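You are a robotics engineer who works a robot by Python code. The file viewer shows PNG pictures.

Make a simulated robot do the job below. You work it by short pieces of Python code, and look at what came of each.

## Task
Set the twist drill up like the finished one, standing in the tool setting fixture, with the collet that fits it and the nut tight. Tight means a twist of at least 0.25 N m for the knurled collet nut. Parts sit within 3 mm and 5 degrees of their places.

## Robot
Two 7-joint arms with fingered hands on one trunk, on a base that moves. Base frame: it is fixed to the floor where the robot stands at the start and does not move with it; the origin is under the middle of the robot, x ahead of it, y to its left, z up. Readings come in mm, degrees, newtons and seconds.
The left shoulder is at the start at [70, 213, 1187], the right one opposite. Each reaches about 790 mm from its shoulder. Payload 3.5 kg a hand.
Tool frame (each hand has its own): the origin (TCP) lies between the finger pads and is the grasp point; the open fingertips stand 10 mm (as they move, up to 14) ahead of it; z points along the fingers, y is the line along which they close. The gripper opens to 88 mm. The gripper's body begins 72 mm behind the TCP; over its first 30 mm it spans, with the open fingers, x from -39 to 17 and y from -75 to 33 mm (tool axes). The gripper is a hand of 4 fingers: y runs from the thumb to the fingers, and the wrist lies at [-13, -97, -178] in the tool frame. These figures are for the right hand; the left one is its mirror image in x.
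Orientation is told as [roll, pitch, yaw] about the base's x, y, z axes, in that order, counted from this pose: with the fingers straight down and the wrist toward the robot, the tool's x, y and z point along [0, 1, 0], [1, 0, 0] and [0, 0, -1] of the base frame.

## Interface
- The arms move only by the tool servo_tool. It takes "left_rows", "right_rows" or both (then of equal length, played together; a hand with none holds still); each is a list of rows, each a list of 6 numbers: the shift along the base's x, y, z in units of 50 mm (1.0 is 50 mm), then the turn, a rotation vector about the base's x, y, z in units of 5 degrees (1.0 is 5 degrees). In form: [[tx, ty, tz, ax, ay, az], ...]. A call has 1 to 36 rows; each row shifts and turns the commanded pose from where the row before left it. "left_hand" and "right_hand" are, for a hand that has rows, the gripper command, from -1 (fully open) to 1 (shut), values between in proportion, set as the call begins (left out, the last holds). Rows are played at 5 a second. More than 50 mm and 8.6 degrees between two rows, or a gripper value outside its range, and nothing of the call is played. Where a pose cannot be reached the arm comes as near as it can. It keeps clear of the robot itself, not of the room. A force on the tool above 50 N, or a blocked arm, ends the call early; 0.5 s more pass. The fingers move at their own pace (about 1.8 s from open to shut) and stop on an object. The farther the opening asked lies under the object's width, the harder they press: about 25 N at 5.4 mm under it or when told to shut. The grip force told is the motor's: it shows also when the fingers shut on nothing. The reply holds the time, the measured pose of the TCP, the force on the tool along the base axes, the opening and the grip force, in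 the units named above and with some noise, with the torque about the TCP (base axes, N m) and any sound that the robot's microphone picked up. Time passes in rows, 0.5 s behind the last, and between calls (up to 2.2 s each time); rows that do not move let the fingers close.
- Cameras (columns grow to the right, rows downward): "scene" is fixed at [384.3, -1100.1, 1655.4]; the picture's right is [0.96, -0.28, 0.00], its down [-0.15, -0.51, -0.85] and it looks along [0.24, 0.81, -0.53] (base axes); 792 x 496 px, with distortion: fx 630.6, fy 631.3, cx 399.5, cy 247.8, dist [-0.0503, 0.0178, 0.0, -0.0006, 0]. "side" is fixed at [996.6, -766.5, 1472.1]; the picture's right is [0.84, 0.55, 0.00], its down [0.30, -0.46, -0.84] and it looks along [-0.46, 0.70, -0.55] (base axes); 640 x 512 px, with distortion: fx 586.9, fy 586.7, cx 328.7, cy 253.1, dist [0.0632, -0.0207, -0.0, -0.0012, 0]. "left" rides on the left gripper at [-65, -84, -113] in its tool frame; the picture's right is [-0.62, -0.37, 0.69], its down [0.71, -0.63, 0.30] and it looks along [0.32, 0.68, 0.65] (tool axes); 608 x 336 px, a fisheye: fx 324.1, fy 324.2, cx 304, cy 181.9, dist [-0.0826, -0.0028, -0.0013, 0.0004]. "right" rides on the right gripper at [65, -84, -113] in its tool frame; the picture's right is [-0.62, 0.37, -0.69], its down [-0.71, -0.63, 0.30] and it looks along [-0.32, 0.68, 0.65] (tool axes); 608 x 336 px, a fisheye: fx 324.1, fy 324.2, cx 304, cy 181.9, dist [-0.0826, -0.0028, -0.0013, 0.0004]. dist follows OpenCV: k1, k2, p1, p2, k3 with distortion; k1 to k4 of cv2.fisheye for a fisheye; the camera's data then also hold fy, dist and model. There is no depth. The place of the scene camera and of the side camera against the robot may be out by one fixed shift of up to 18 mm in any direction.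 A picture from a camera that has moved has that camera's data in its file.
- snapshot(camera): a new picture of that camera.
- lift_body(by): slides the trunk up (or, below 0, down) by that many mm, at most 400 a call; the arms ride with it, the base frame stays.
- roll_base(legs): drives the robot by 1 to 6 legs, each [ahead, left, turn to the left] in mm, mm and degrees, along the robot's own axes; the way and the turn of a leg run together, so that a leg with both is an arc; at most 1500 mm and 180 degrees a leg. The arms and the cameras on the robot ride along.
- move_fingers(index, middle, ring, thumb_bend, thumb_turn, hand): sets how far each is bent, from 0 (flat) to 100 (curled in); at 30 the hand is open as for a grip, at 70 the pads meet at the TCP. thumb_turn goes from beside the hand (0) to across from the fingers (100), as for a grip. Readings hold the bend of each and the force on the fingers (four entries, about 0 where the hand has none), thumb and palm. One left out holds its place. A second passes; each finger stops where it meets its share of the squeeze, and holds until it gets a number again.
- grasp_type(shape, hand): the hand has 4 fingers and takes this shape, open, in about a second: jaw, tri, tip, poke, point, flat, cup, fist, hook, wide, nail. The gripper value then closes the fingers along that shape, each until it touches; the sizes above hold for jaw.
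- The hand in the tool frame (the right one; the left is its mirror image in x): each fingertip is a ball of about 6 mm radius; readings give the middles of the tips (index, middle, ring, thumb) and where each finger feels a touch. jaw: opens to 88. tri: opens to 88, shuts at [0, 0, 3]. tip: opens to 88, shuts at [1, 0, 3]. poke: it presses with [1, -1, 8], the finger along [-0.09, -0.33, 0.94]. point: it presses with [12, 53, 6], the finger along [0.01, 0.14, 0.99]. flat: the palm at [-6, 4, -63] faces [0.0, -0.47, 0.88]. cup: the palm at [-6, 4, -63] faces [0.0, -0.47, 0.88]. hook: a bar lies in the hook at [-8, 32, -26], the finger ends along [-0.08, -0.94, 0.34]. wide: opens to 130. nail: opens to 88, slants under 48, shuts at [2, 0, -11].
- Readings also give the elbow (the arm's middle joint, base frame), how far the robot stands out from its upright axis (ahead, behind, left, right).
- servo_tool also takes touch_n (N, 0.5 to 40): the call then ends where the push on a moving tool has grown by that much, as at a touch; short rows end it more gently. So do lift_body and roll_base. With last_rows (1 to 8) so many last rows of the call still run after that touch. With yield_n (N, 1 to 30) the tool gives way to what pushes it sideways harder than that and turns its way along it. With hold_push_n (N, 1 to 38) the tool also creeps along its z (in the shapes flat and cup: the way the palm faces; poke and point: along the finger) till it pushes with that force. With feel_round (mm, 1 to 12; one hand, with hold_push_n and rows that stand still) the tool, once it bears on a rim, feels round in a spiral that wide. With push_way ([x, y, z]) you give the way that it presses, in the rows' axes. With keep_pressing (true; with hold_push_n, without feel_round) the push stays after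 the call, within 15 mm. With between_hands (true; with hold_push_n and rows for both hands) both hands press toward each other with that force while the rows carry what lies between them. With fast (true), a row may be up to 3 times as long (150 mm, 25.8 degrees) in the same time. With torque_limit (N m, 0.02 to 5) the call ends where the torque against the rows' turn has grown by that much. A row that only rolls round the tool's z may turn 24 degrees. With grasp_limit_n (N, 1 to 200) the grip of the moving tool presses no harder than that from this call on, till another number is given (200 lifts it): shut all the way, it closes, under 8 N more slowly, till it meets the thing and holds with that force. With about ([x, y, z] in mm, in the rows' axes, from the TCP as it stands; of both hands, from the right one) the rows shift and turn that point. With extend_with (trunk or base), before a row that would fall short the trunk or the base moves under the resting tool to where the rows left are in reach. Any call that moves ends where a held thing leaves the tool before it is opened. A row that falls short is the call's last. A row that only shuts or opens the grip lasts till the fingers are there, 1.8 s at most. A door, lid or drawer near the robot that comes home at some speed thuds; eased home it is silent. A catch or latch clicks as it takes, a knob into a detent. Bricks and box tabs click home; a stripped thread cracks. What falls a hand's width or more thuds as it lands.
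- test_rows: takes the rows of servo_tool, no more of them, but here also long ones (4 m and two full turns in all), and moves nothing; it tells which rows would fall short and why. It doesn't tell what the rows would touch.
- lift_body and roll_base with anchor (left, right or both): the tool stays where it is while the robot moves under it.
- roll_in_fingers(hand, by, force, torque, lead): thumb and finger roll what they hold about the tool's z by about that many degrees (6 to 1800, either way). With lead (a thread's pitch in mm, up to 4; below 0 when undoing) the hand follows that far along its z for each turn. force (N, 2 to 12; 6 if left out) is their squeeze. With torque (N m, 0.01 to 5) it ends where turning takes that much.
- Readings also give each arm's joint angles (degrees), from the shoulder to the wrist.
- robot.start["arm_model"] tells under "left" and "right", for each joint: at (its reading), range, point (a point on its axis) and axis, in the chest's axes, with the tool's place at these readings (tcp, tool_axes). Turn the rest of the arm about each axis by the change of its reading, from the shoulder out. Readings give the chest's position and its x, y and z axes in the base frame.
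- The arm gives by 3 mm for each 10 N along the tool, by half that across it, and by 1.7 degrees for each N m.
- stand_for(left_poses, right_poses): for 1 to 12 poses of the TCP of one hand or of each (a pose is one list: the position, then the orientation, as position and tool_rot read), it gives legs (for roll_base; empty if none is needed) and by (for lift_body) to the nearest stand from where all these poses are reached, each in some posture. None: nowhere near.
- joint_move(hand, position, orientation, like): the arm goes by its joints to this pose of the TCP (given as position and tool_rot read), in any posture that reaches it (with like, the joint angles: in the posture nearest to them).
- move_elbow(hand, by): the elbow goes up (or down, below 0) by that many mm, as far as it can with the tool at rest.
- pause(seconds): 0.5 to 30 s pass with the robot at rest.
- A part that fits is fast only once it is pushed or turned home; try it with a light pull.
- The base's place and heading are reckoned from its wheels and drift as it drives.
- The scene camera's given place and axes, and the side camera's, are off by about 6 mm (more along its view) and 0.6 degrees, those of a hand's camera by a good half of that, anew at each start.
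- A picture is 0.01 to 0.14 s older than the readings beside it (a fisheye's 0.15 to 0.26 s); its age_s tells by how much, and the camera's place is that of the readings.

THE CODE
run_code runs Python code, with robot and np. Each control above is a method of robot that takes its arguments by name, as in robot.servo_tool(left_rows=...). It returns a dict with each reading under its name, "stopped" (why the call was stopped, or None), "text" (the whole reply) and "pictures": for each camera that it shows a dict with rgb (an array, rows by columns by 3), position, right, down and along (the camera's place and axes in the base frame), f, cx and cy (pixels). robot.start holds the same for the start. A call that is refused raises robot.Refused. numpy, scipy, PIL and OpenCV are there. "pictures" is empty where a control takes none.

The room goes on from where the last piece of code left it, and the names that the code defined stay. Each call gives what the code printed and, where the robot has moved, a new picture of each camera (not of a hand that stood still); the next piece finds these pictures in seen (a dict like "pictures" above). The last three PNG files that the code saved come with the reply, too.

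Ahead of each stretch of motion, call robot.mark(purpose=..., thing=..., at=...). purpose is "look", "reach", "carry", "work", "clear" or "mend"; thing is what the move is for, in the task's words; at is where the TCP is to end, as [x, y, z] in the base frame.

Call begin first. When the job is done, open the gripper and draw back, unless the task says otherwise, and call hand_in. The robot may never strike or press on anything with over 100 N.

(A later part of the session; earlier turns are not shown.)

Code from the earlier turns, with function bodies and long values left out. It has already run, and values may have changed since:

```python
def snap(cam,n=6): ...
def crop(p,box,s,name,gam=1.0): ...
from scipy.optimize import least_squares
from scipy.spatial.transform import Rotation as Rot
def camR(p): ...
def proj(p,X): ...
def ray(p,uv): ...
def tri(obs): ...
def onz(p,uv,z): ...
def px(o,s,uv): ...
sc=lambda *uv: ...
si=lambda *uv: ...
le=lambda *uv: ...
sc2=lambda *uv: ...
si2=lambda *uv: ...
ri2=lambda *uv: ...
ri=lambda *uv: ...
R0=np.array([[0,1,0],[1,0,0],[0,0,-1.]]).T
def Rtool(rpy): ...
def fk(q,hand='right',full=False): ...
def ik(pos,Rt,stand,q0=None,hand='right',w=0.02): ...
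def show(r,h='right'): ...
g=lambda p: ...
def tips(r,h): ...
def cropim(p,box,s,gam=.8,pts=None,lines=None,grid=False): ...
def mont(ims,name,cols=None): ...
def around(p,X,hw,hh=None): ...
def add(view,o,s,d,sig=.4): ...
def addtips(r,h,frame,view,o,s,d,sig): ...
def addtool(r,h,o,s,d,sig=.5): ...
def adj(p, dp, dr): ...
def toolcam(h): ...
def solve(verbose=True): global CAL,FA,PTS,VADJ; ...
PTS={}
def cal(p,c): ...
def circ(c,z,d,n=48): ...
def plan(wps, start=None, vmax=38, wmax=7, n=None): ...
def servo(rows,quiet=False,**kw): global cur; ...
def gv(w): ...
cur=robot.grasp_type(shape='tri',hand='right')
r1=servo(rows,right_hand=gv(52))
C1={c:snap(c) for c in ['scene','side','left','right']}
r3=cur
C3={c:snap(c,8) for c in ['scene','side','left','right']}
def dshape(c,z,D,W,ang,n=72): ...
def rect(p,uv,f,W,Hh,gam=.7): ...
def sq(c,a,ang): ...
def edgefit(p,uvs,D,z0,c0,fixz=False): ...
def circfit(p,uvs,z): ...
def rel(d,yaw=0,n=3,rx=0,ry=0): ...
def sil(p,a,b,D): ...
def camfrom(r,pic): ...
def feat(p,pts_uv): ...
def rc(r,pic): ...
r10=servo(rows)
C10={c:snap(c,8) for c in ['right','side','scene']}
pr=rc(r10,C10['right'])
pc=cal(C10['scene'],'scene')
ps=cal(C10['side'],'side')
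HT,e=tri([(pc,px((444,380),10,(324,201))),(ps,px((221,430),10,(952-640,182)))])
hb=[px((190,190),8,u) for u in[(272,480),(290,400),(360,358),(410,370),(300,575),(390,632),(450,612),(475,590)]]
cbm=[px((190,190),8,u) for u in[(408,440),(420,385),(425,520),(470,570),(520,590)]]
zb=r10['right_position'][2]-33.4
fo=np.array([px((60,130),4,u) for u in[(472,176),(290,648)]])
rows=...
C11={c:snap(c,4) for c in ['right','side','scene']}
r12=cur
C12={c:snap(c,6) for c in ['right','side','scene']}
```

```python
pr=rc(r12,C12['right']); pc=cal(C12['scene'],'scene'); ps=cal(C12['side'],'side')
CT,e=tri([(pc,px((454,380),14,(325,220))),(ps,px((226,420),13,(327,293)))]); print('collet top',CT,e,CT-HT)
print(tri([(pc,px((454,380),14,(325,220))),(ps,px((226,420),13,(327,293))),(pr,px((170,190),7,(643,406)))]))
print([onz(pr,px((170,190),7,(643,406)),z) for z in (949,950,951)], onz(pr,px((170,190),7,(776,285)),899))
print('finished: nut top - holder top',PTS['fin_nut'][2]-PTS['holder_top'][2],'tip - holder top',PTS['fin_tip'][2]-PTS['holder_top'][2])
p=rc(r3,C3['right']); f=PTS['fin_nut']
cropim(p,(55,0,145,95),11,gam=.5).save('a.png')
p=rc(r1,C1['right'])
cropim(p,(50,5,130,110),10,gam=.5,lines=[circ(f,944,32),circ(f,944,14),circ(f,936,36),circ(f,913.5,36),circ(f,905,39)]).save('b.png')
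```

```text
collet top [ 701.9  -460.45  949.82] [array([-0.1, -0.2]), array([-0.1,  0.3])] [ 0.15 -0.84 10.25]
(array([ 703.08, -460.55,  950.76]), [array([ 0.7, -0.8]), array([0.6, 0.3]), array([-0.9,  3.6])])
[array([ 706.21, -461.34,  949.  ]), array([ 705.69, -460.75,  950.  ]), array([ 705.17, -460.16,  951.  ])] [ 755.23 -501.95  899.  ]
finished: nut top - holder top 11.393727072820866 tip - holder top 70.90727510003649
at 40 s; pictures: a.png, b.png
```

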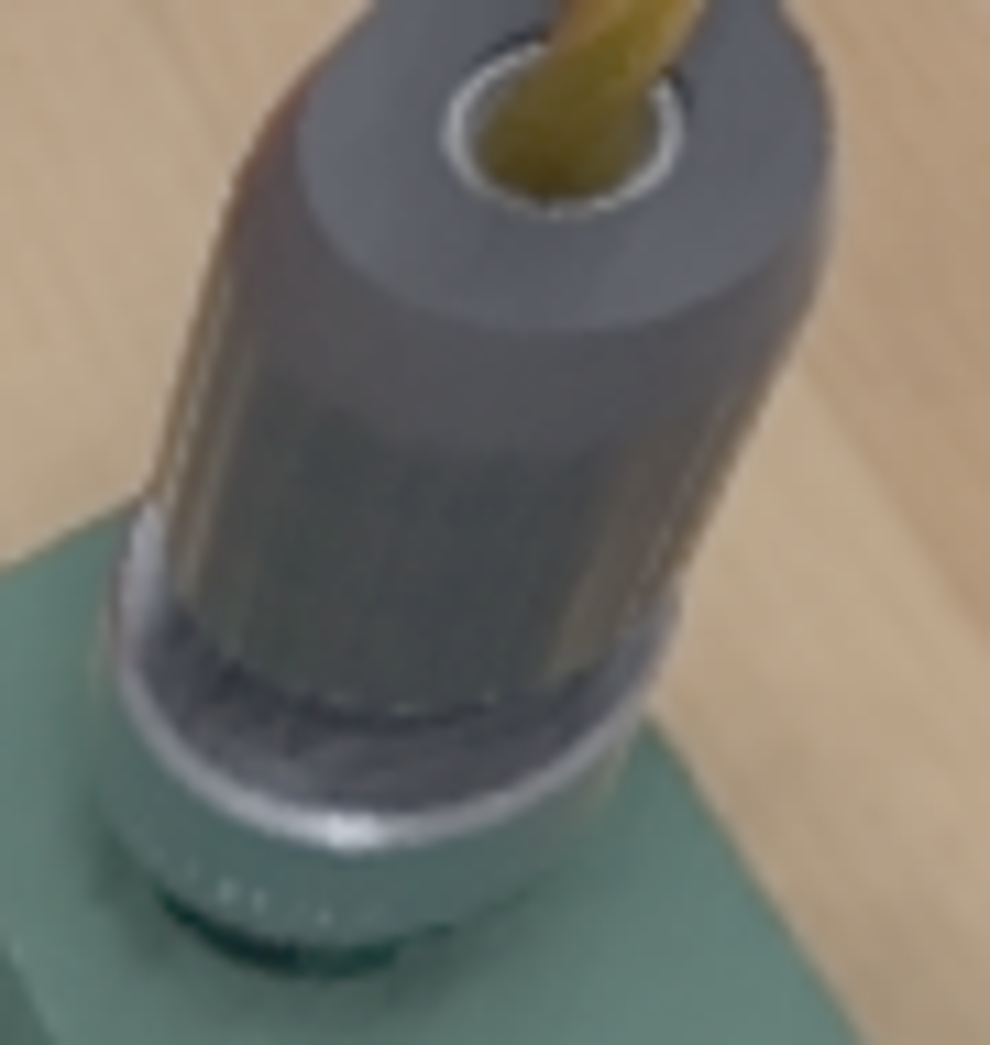

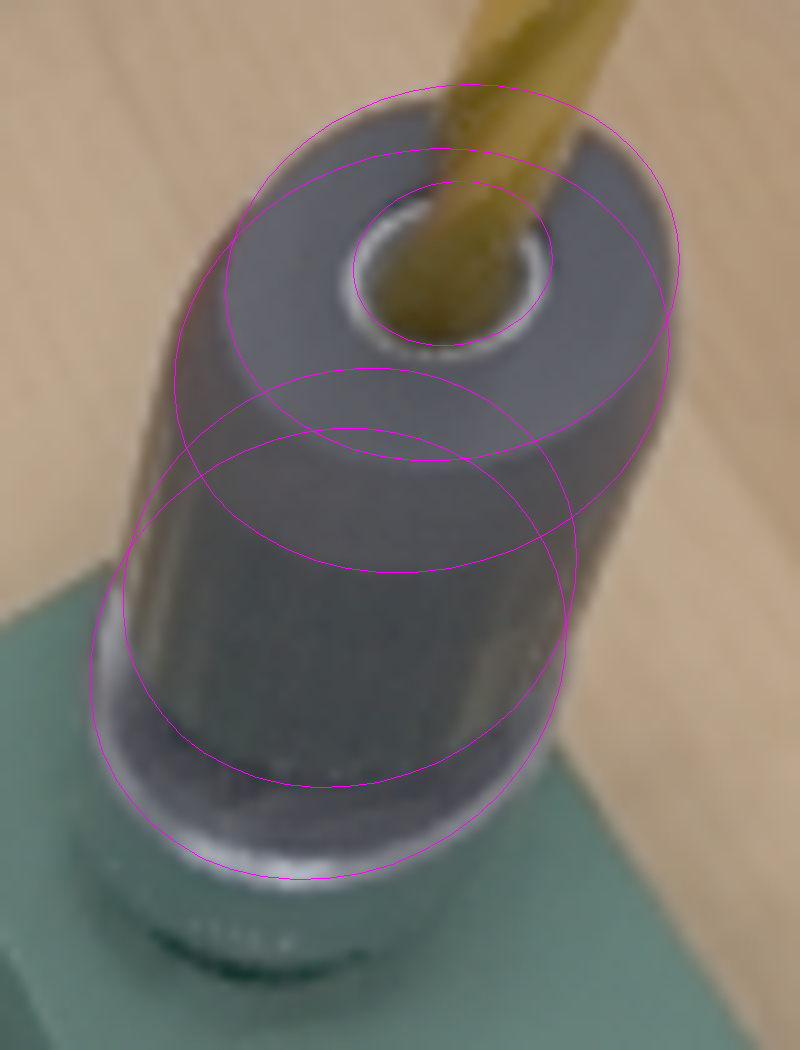

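```python
robot.mark(purpose='reach',thing='twist drill',at=[875,32,935])
DT=PTS['drill_tip']; DB=PTS['drill_base']; Dg=DB+(DT-DB)*(932-DB[2])/(DT[2]-DB[2]); print(Dg)
rows=plan([([725,-390,1000],[0,0,-6]),([860,-10,1005],[0,0,12]),([Dg[0],Dg[1],988],[0,0,14])])
t=robot.test_rows(right_rows=rows+[[0,0,-.53,0,0,0]]*2)['text']; print(len(rows),t)
assert 'every row' in t
r13=servo(rows)
C13={c:snap(c,6) for c in ['right','side','left']}
p=rc(r13,C13['right'])
cropim(p,(170,170,350,320),6,gam=.55,lines=sil(p,DB,DT,9.5)+[circ(DB,DB[2],12)],pts=[DT]+list(tips(r13,'right'))).save('b.png')
```

```text
[874.61  32.33 932.  ]
19 every row is in reach
right fingertips at the last pose, as now bent (base frame): [[894.0, 47.0, 932.0], [899.0, 32.0, 932.0], [872.0, 12.0, 982.0], [850.0, 27.0, 932.0]]
t 44.6 stopped: None
  position [873.0, 35.4, 987.4]
  tool_rot [0.2, 0.1, 13.6]
  force [-0.3, 0.1, -0.2]
  ft_torque [0.01, -0.03, 0.0]
  width 33.9
  grip_force 0.2
  shape tri
  bend [54.0, 54.0, 95.0, 55.0, 100.0]
  finger forces [0.0, 0.1, 0.0, 0.0, 0.0, 0.0]
  fingertips [[7.3, 22.7, 2.3], [-8.1, 24.2, 3.6], [-20.5, -5.8, -46.9], [-1.3, -24.3, 2.7]]
  joint angles [115.5, -14.0, 10.5, 53.8, 5.3, -23.8, -1.4]
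 * right joints allow a turn about the tool's z of [20.0, -40.0]
at 45 s; pictures: scene, right, side, b.png
```

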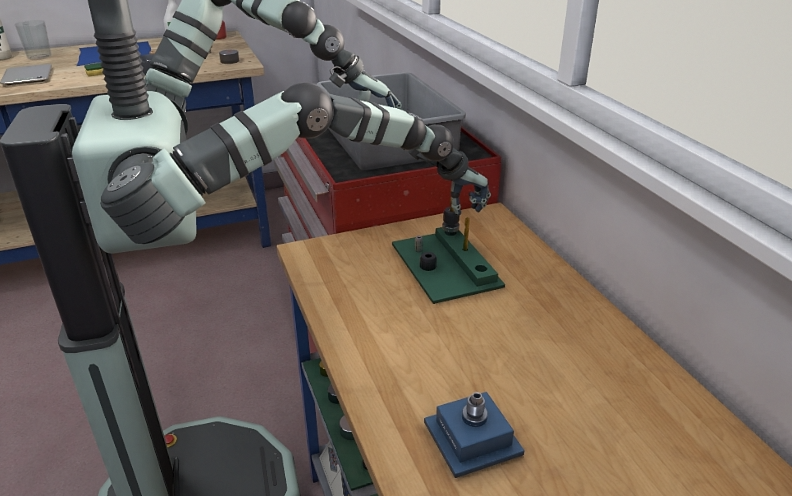

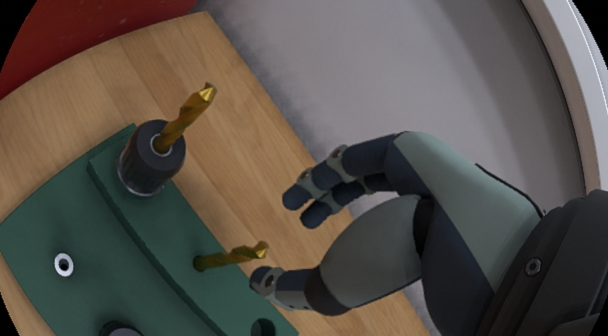

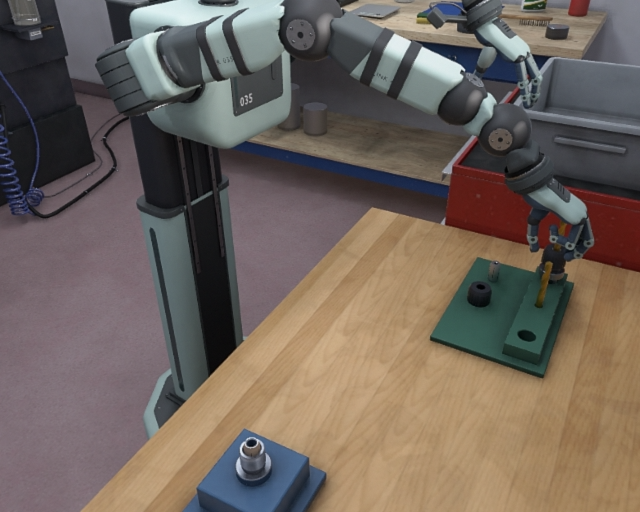

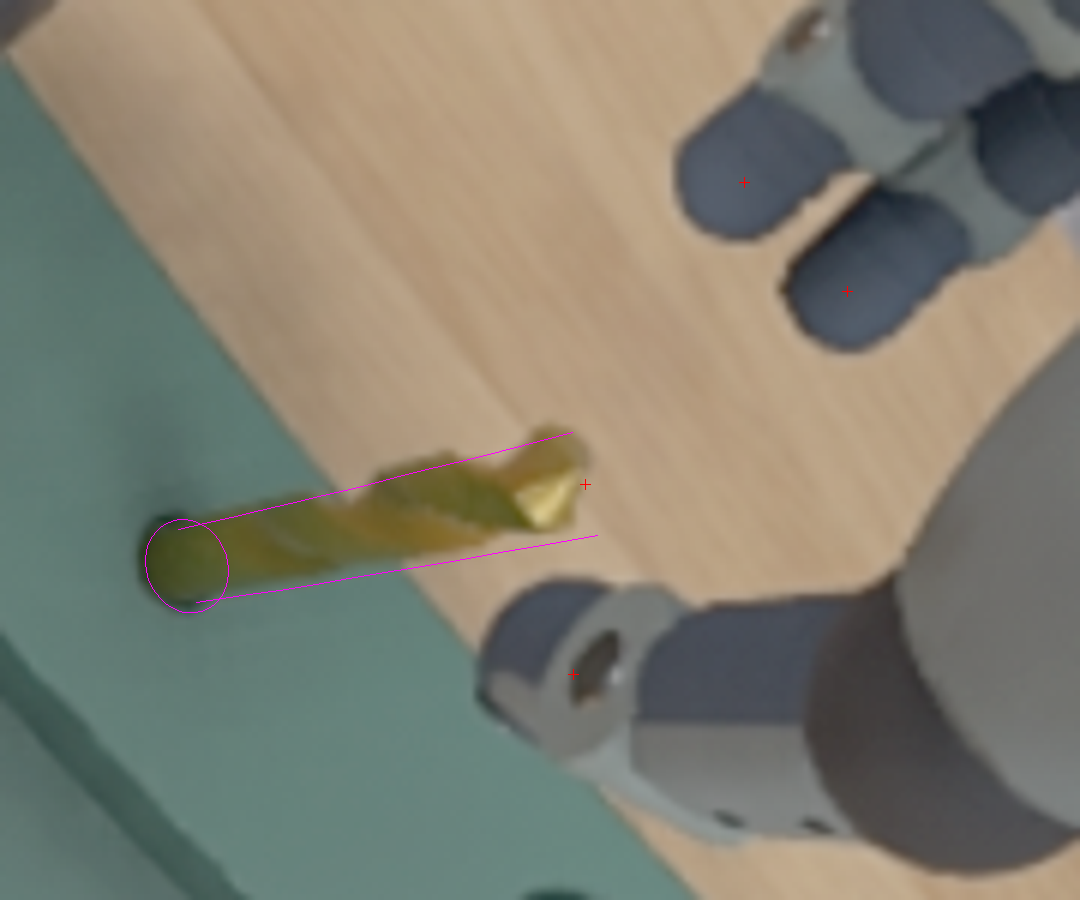

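```python
p=rc(r13,C13['right'])
a=onz(p,px((170,170),6,(578,474)),DT[2]); b=onz(p,px((170,170),6,(180,562)),DB[2]); print(a,b,DT,DB, C13['right']['position']-camfrom(r13,C13['right'])['position'])
g_=b+(a-b)*(932-b[2])/(a[2]-b[2]); tg=np.r_[g_[:2],935]-Rtool([0,0,13.6])@[-.4,1.,0]; print(g_,tg)
d=tg-np.array(cur['right_position']); print(d)
r14=servo(rel([d[0],d[1],-14],0,2)+rel([0,0,d[2]+14],0,4))
C14={c:snap(c,6) for c in ['right','side','left']}
p=rc(r14,C14['right'])
cropim(p,(200,160,400,310),6,gam=.55,lines=sil(p,DB,DT,9.5)+[circ(DB,DB[2],12)],pts=[DT]+list(tips(r14,'right'))).save('b.png')
```

```text
[873.8   33.64 967.15] [875.23  33.14 881.64] [873.82  32.49 967.15] [875.74  32.1  881.64] [ 0.4  -0.51  0.12]
[874.39  33.44 932.  ] [873.32  33.59 935.  ]
[  0.32  -1.81 -52.4 ]
t 46.2 stopped: None
  position [874.2, 31.1, 935.2]
  tool_rot [0.2, 0.1, 13.6]
  force [-0.1, 0.0, 0.0]
  ft_torque [0.02, -0.01, 0.0]
  width 33.9
  grip_force 0.0
  shape tri
  bend [54.0, 54.0, 95.0, 55.0, 100.0]
  finger forces [0.1, 0.1, 0.1, 0.0, 0.1, 0.1]
  fingertips [[7.3, 22.7, 2.3], [-8.1, 24.2, 3.6], [-20.5, -5.8, -46.9], [-1.3, -24.3, 2.7]]
  joint angles [109.1, -14.1, 9.3, 51.9, 5.2, -19.4, -2.0]
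 * right joints allow a turn about the tool's z of [30.0, -40.0]
at 46 s; pictures: scene, right, side, b.png
```

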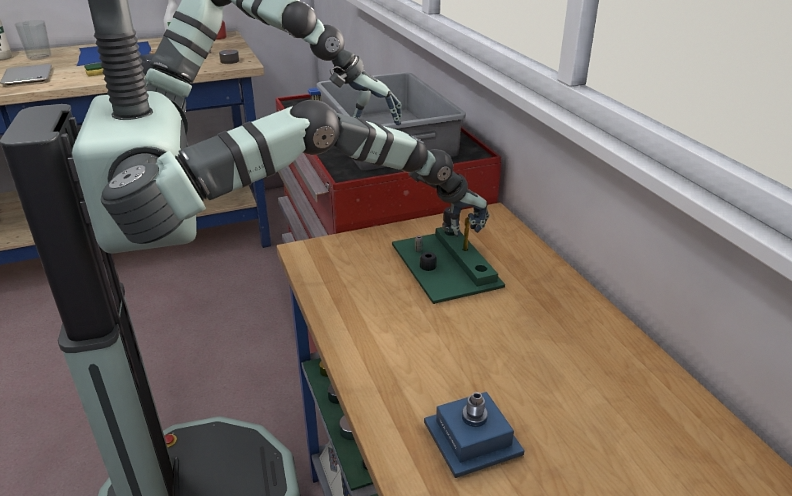

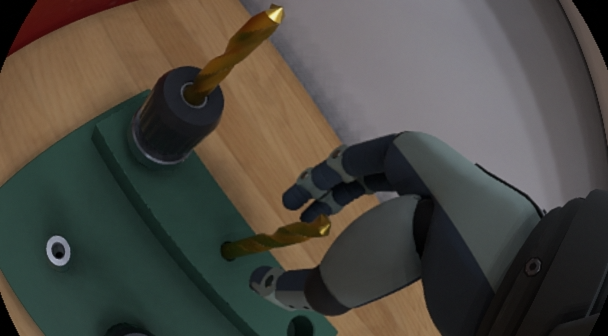

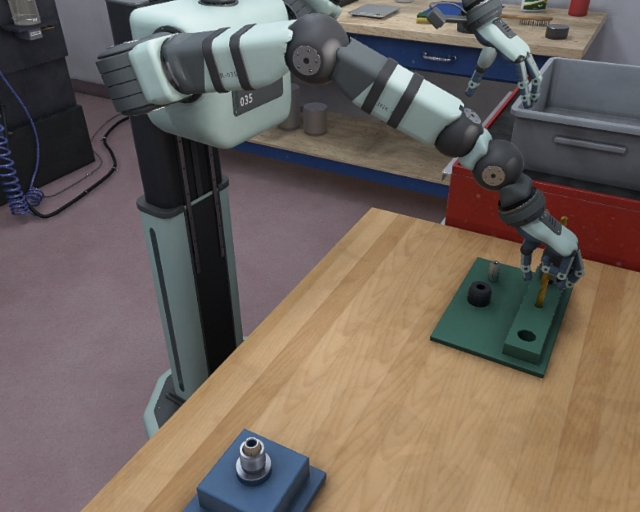

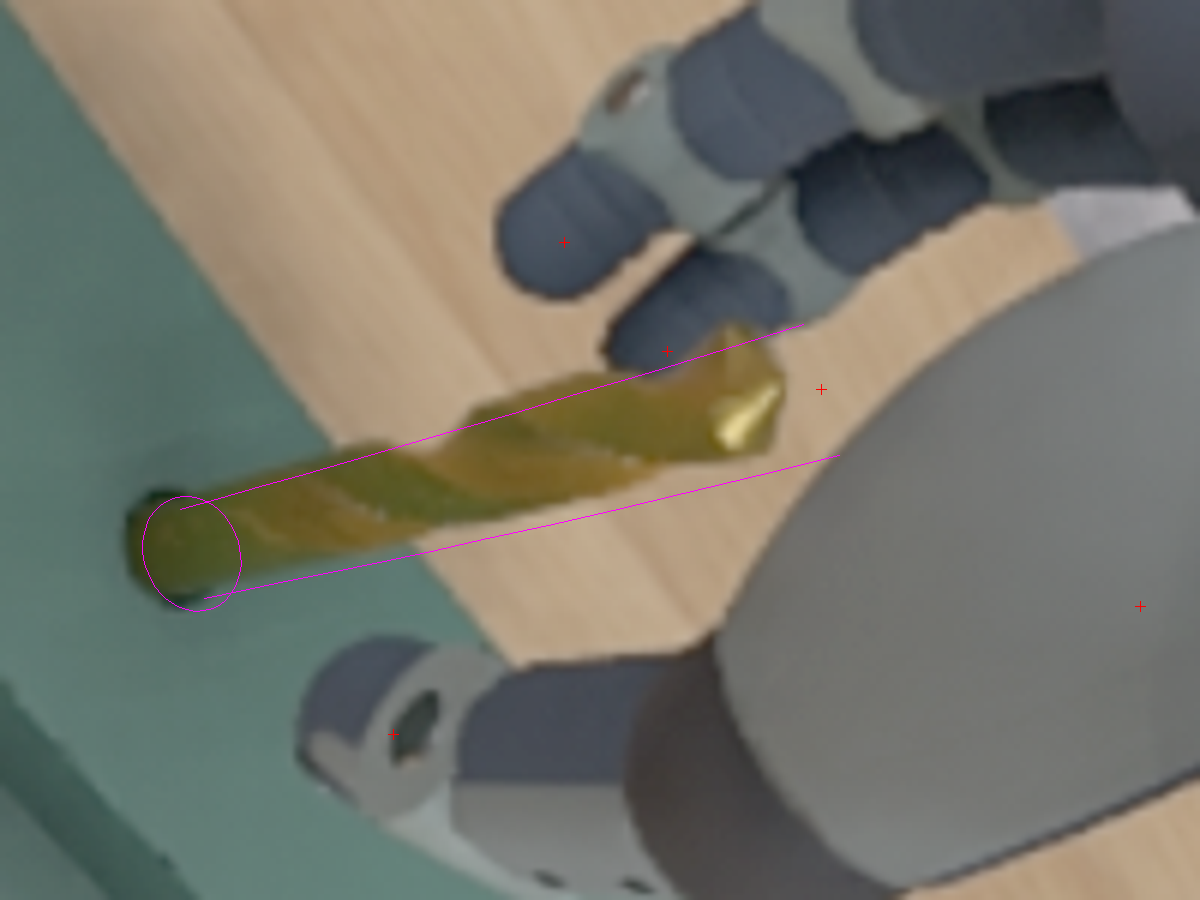

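```python
p=rc(r14,C14['right'])
pts=[PTS[k] for k in('cB_top','fin_tip','fin_nut','B1','B4')]
mont([cropim(p,(35,225,85,275),10,gam=.55,pts=pts),cropim(p,(250,0,300,50),10,gam=.55,pts=pts),cropim(p,(170,70,220,120),10,gam=.55,pts=pts),cropim(p,(80,85,160,135),6,gam=.55,pts=pts)],'a.png',2)
```

```text
at 46 s; pictures: a.png
```

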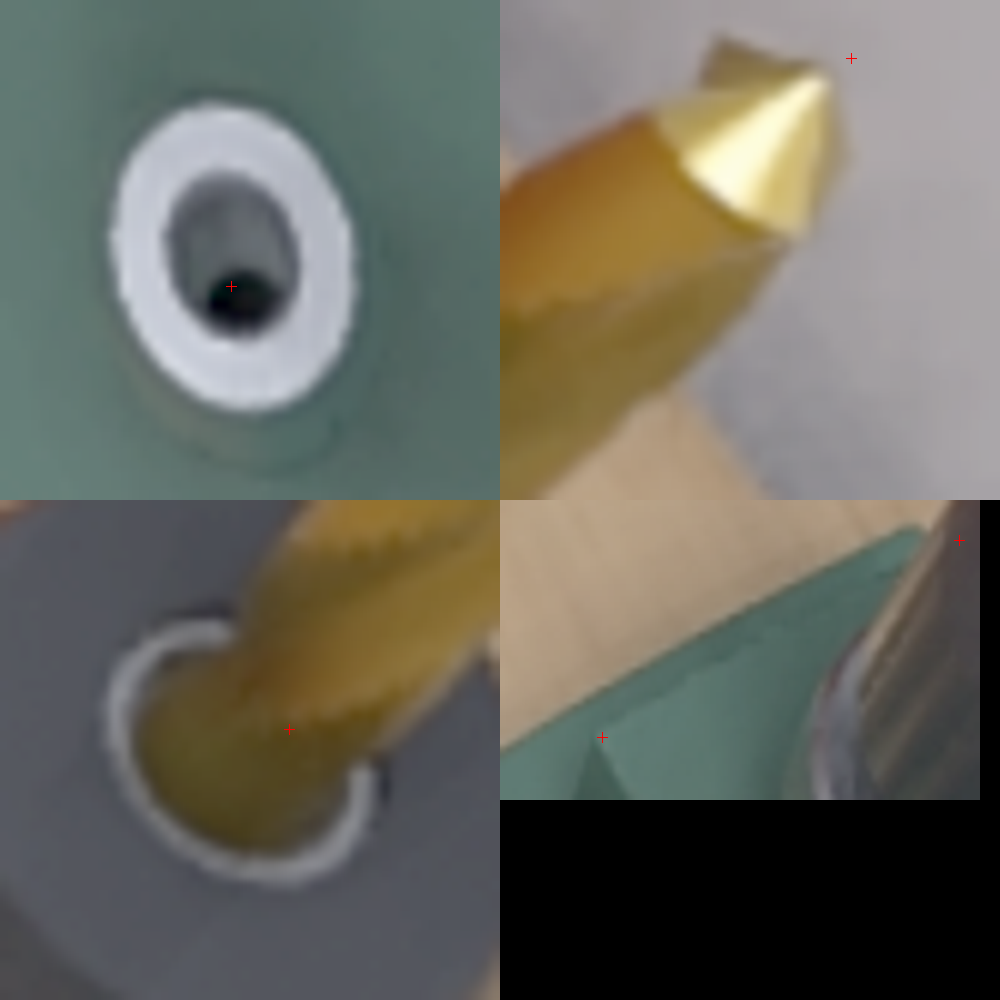

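```python
def pnp(r,pic,obs,sp=2.,sr=.2):
    def mk(x):
        q=dict(r); q['right_position']=np.array(r['right_position'])+x[:3]; q['right_tool_rot']=np.array(r['right_tool_rot'])+x[3:]; return q
    X=np.array([o[0] for o in obs]); U=np.array([o[1] for o in obs])
    s=least_squares(lambda x:np.r_[(proj(rc(mk(x),pic),X)-U).ravel()/.7,x[:3]/sp,x[3:]/sr],np.zeros(6)); print('pnp',s.x,(s.fun[:-6]*.7).round(1)); return mk(s.x)
def intool(r,X): return Rtool(r['right_tool_rot']).T@(np.array(X)-r['right_position'])
obs=[(PTS['cB_top'],px((35,225),10,(234,256))),(PTS['fin_tip'],px((250,0),10,(325,72))),(PTS['fin_nut'],px((170,70),10,(248,245))),(PTS['B1'],px((80,85),6,(98,240))),(DT,px((200,160),6,(783,386))),(DB,px((200,160),6,(173,548)))]
q=pnp(r14,C14['right'],obs); print(q['right_position'],intool(q,Dg),intool(q,DT),intool(q,DB))
```

```text
pnp [-0.3  -0.93  2.57 -0.24 -0.11  0.12] [-1.1  0.8 -1.9  1.   1.7 -0.9 -0.  -0.7  1.3 -0.1  0.3 -0.1]
[873.9   30.17 937.77] [1.93 1.2  5.77] [  2.25   0.47 -29.38] [ 1.48  2.23 56.13]
at 46 s; pictures: none, as the robot has not moved
```

```python
d=Rtool([0,0,13.6])@[2.0,.2,0]
r15=servo([list(d/50)+[0,0,0]]+[[0]*6]*9,right_hand=1,grasp_limit_n=7.5)
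C15={c:snap(c,6) for c in ['right','side','left']}
p=rc(r15,C15['right'])
cropim(p,(200,160,400,310),6,gam=.55,pts=list(tips(r15,'right'))).save('b.png')
```

```text
t 48.6 stopped: None
  position [873.1, 32.7, 936.0]
  tool_rot [0.1, 0.1, 13.6]
  force [0.7, -0.1, -0.3]
  ft_torque [0.01, -0.02, 0.0]
  width 2.2
  grip_force 7.3
  shape tri
  bend [70.0, 69.0, 100.0, 69.0, 100.0]
  finger forces [3.3, 5.2, 0.0, 0.0, 6.3, 0.0]
  fingertips [[7.9, 5.1, 2.8], [-7.7, 7.3, 4.5], [-20.7, -6.2, -51.6], [1.4, -6.7, 1.3]]
  joint angles [109.1, -14.3, 9.3, 51.9, 5.3, -19.3, -1.8]
 * left_mean force [0.04, -0.11, 0.0]
 * right_mean force [0.03, -0.01, 0.22]
 * right_touch [[3.6, 3.9, 2.7], [-4.7, 4.4, 5.1], None, [0.0, -3.2, 2.1]]
 * right joints allow a turn about the tool's z of [30.0, -40.0]
at 49 s; pictures: scene, right, side, b.png
```

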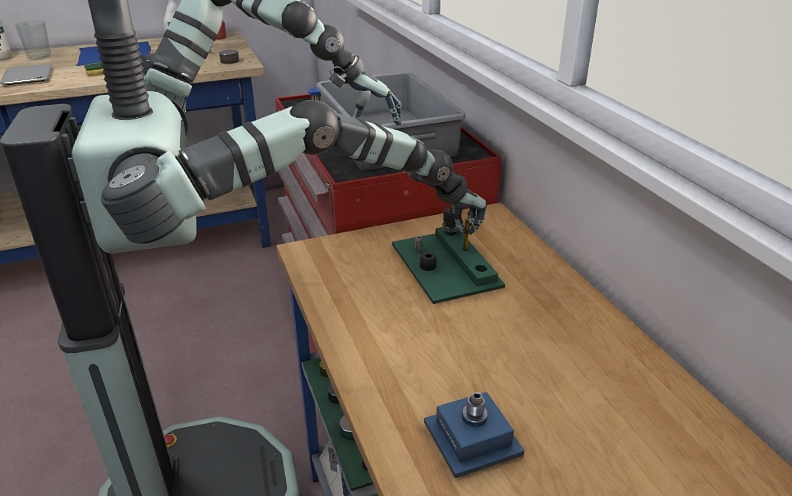

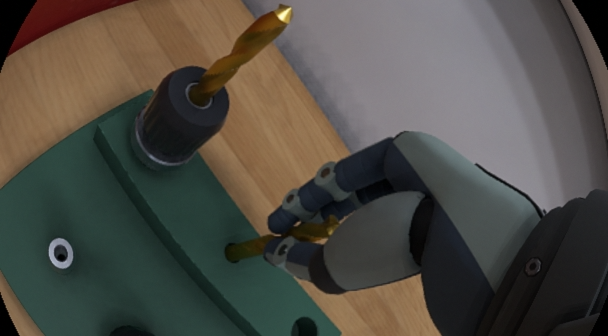

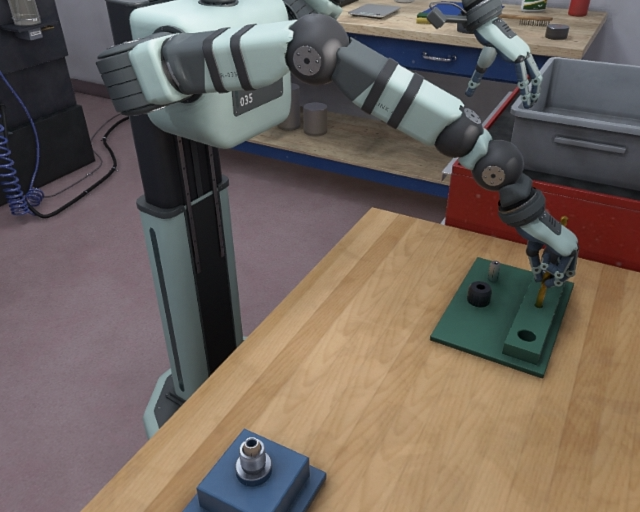

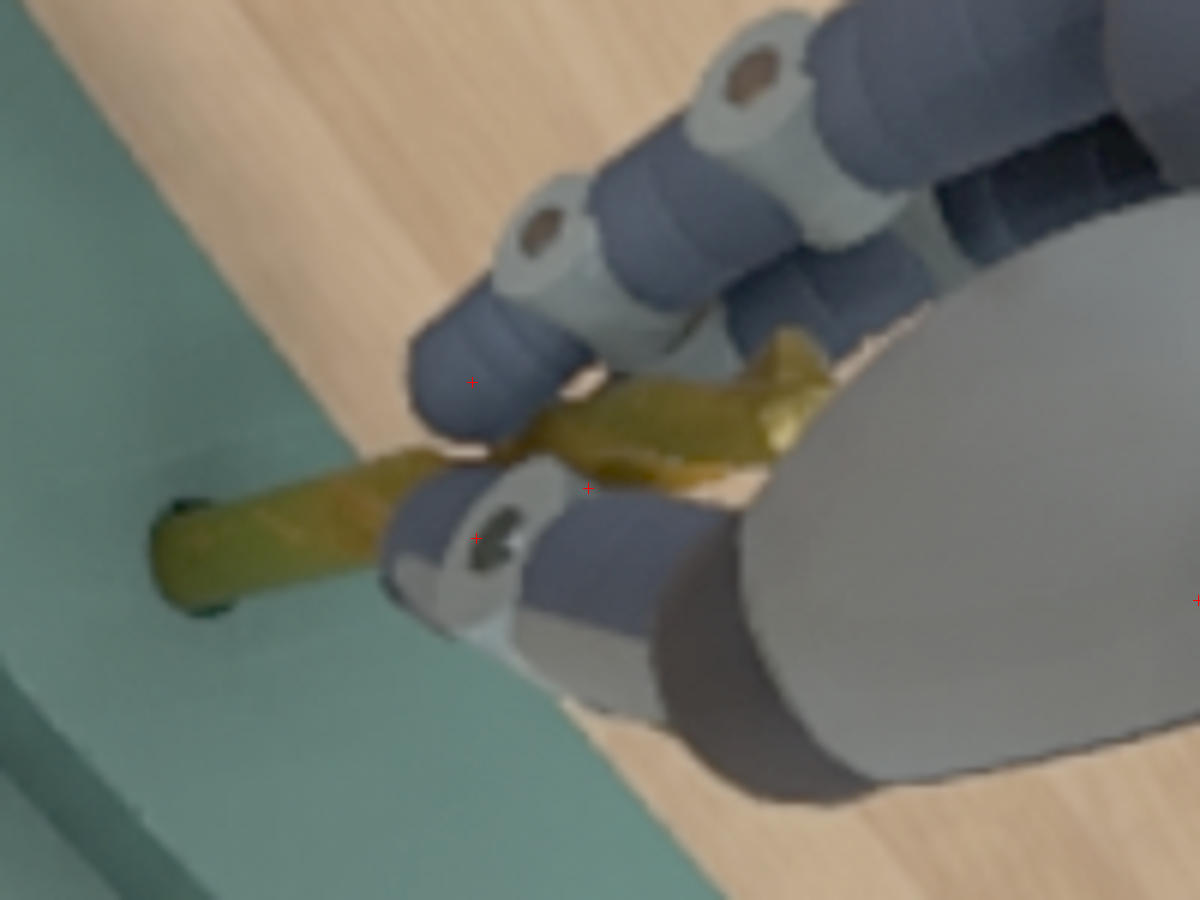

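```python
robot.mark(purpose='carry',thing='twist drill',at=[702,-458,985])
r16=servo(rel([0,0,38],0,6))
C16={c:snap(c,6) for c in ['right','side','left','scene']}
p=rc(r16,C16['right'])
cropim(p,(180,160,380,310),6,gam=.55,pts=list(tips(r16,'right'))).save('b.png')
ims=[]
for cn,hw,s in [('scene',30,10),('side',42,7),('left',42,7)]:
    q=cal(C16[cn],cn); box=around(q,[[874,32,945]],hw); print(cn,box); ims.append(cropim(q,box,s,gam=.55,lines=sil(q,[874,32,895],[874,32,1005],9.5)))
mont(ims,'a.png',2)
```

```text
t 50.2 stopped: None
  position [872.7, 34.1, 973.8]
  tool_rot [0.2, 0.1, 13.6]
  force [0.1, 0.9, -1.2]
  ft_torque [0.03, -0.02, -0.01]
  width 2.2
  grip_force 7.6
  shape tri
  bend [70.0, 69.0, 100.0, 69.0, 100.0]
  finger forces [3.1, 4.8, 0.0, 0.1, 5.9, 0.0]
  fingertips [[7.9, 5.1, 2.8], [-7.7, 7.3, 4.5], [-20.6, -4.3, -55.0], [1.4, -6.7, 1.3]]
  joint angles [114.1, -14.1, 10.3, 53.7, 5.3, -22.5, -1.4]
 * right_touch [[4.4, 3.3, 2.9], [-4.2, 5.0, 2.1], None, [-0.3, -2.7, 2.0]]
 * right joints allow a turn about the tool's z of [20.0, -40.0]
scene (436, 195, 496, 255)
side (503, 231, 587, 315)
left (406, 34, 490, 118)
at 50 s; pictures: scene, right, side, b.png, a.png
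```

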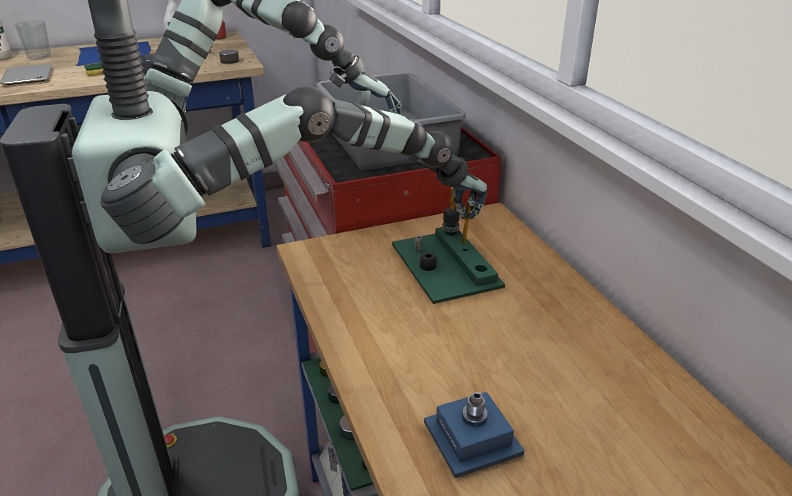

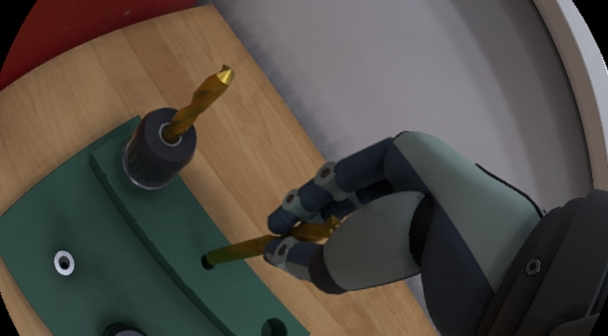

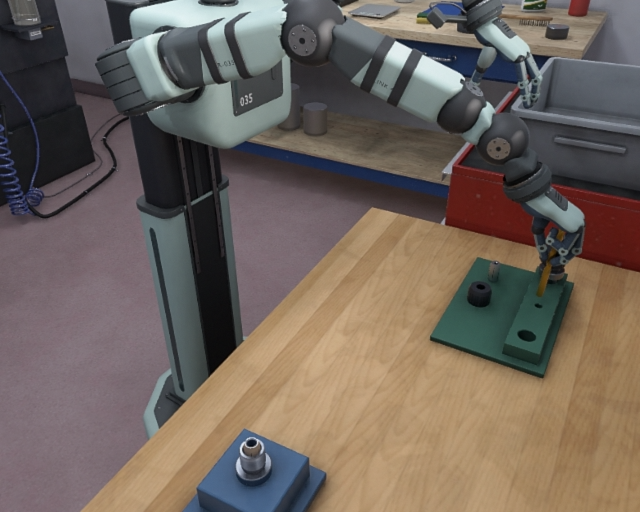

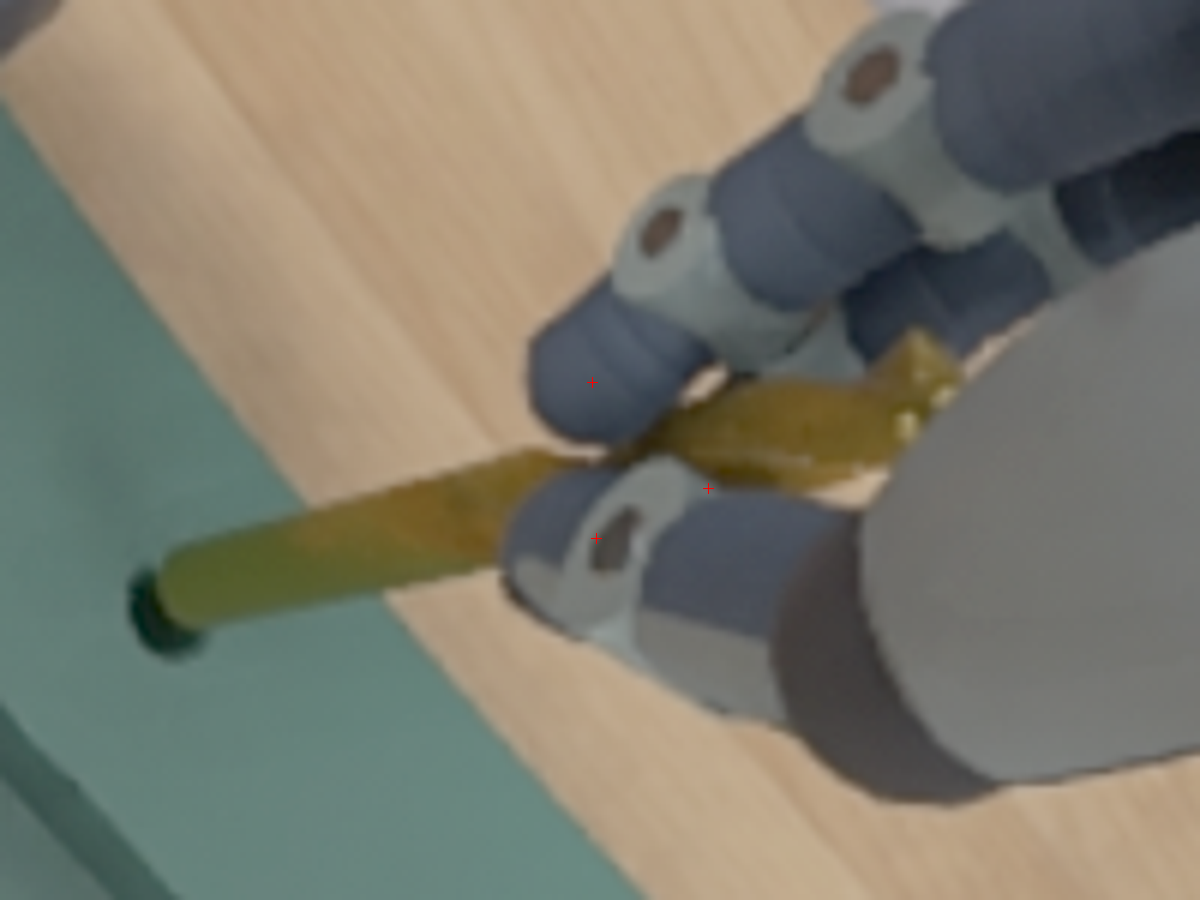

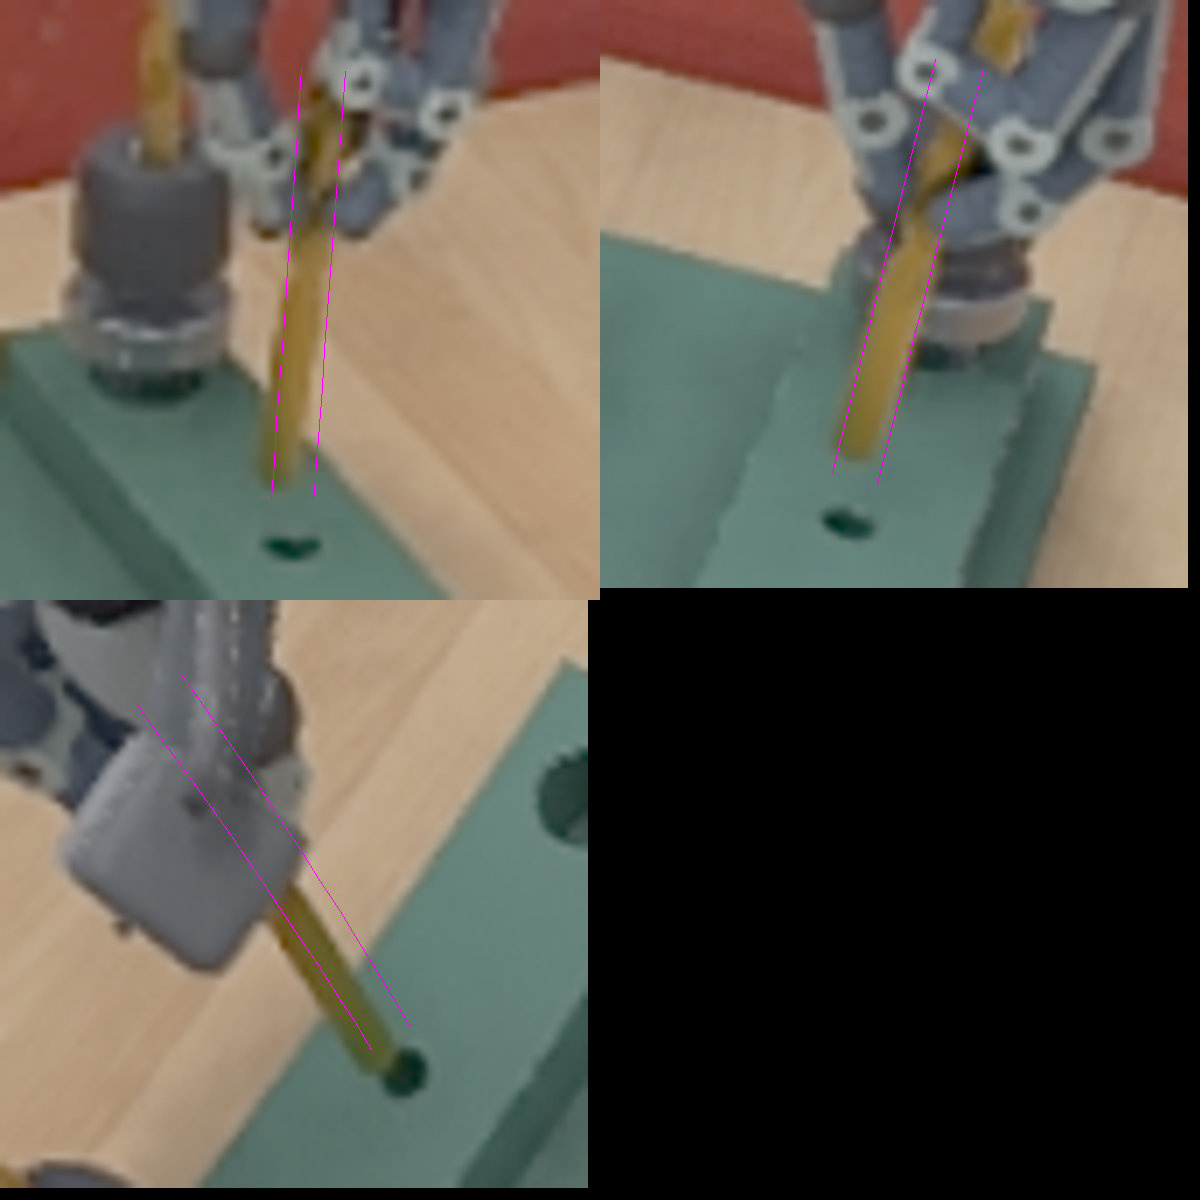

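```python
def linefit(obs,z1,z2,x0):
    def f(x):
        a=np.r_[x[:2],z1]; b=np.r_[x[2:],z2]; out=[]
        for p,uv in obs:
            n=np.cross(a-p['position'],b-p['position']); n/=np.linalg.norm(n); out.append(ray(p,uv)@n*np.linalg.norm((a+b)/2-p['position']))
        return out
    s=least_squares(f,[*x0,*x0]); return np.r_[s.x[:2],z1],np.r_[s.x[2:],z2],s.fun.round(1)
pc=cal(C16['scene'],'scene'); ps=cal(C16['side'],'side'); pl=VADJ['lB']; pr=rc(r16,C16['right'])
ob=[(pc,px((436,195),10,u)) for u in[(277,485),(312,240)]]+[(ps,px((503,231),7,u)) for u in[(252,457),(311,250)]]+[(pl,px((406,34),7,u)) for u in[(378,468),(288,305)]]+[(pr,px((180,160),6,u)) for u in[(190,588),(500,512),(960,385)]]
a,b,e=linefit(ob,897,971,(874,33)); print(a,b,e,intool(r16,a),intool(r16,b))
print('bottom',tri([(pc,px((436,195),10,(277,478))),(ps,px((503,231),7,(253,448))),(pl,px((406,34),7,(375,460))),(pr,px((180,160),6,(190,588)))]))
ax=(b-a)/np.linalg.norm(b-a); print('lean deg',np.degrees(ax[:2]))
```

```text
[871.63  36.31 897.  ] [874.92  34.17 971.  ] [ 0.1  0.7  0.  -0.9 -1.2  0.8  0.5  0.1 -0.5] [ 2.13 -0.38 76.81] [-0.46  2.18  2.79]
bottom (array([871.24,  36.77, 898.65]), [array([-0.2, -0.1]), array([-0.1,  0.3]), array([ 0.2, -0.5]), array([-0.3, -1.2])])
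lean deg [ 2.54 -1.66]
at 50 s; pictures: none, as the robot has not moved
```

```python
Dbot=np.array([2.3,-.6,75.2]); Dax=Rtool(r16['right_tool_rot']).T@ax
def upright(axt,yaw):
    R=Rtool([0,0,yaw]); v=R@axt; k=np.cross(v,[0,0,1]); R=Rot.from_rotvec(k/np.linalg.norm(k)*np.arcsin(np.linalg.norm(k))).as_matrix()@R
    return Rot.from_matrix(R@R0.T).as_euler('xyz',degrees=True)
o=upright(Dax,-10); tg=np.array([702.3,-458.3,958])-Rtool(o)@Dbot; print(o,tg)
rows=plan([([862,-5,1010],[0,0,11]),([718,-410,1050],o*[1,1,.8]),(tg,o)],vmax=34)
t=robot.test_rows(right_rows=rows)['text']; print(len(rows),t)
assert 'every row' in t
r17=servo(rows)
C17={c:snap(c,8) for c in ['right','side','scene']}
cropim(C17['right'],(160,200,350,300),7,gam=.55).save('b.png')
cropim(C17['right'],(60,130,330,336),4,gam=.55).save('a.png')
mont([cropim(C17['scene'],(452,335,512,415),12,gam=.55),cropim(C17['side'],(216,380,286,465),11,gam=.55)],'c.png')
```

```text
[-2.01 -1.98 -9.97] [ 700.39 -457.62 1033.21]
22 every row is in reach
right fingertips at the last pose, as now bent (base frame): [[708.0, -451.0, 1030.0], [707.0, -467.0, 1030.0], [692.0, -475.0, 1089.0], [695.0, -456.0, 1031.0]]
t 55.8 stopped: None
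  position [700.8, -458.0, 1033.8]
  tool_rot [-1.9, -2.0, -9.7]
  force [-0.1, 0.7, 0.0]
  ft_torque [-0.01, 0.03, -0.01]
  width 2.7
  grip_force 5.2
  shape tri
  bend [70.0, 70.0, 100.0, 69.0, 100.0]
  finger forces [2.7, 5.0, 0.0, 0.0, 4.7, 0.0]
  fingertips [[7.2, 5.6, 2.8], [-7.9, 7.0, 2.9], [-21.1, -3.9, -54.0], [0.0, -7.2, 2.7]]
  joint angles [151.0, 32.1, -28.4, 92.6, -9.3, -11.9, -30.0]
 * right_touch [[4.2, 4.3, 3.3], [-4.1, 3.7, 4.1], None, [0.9, -2.8, 2.3]]
 * right joints allow a turn about the tool's z of [140.0, -70.0]
at 56 s; pictures: scene, right, side, b.png, a.png, c.png
```

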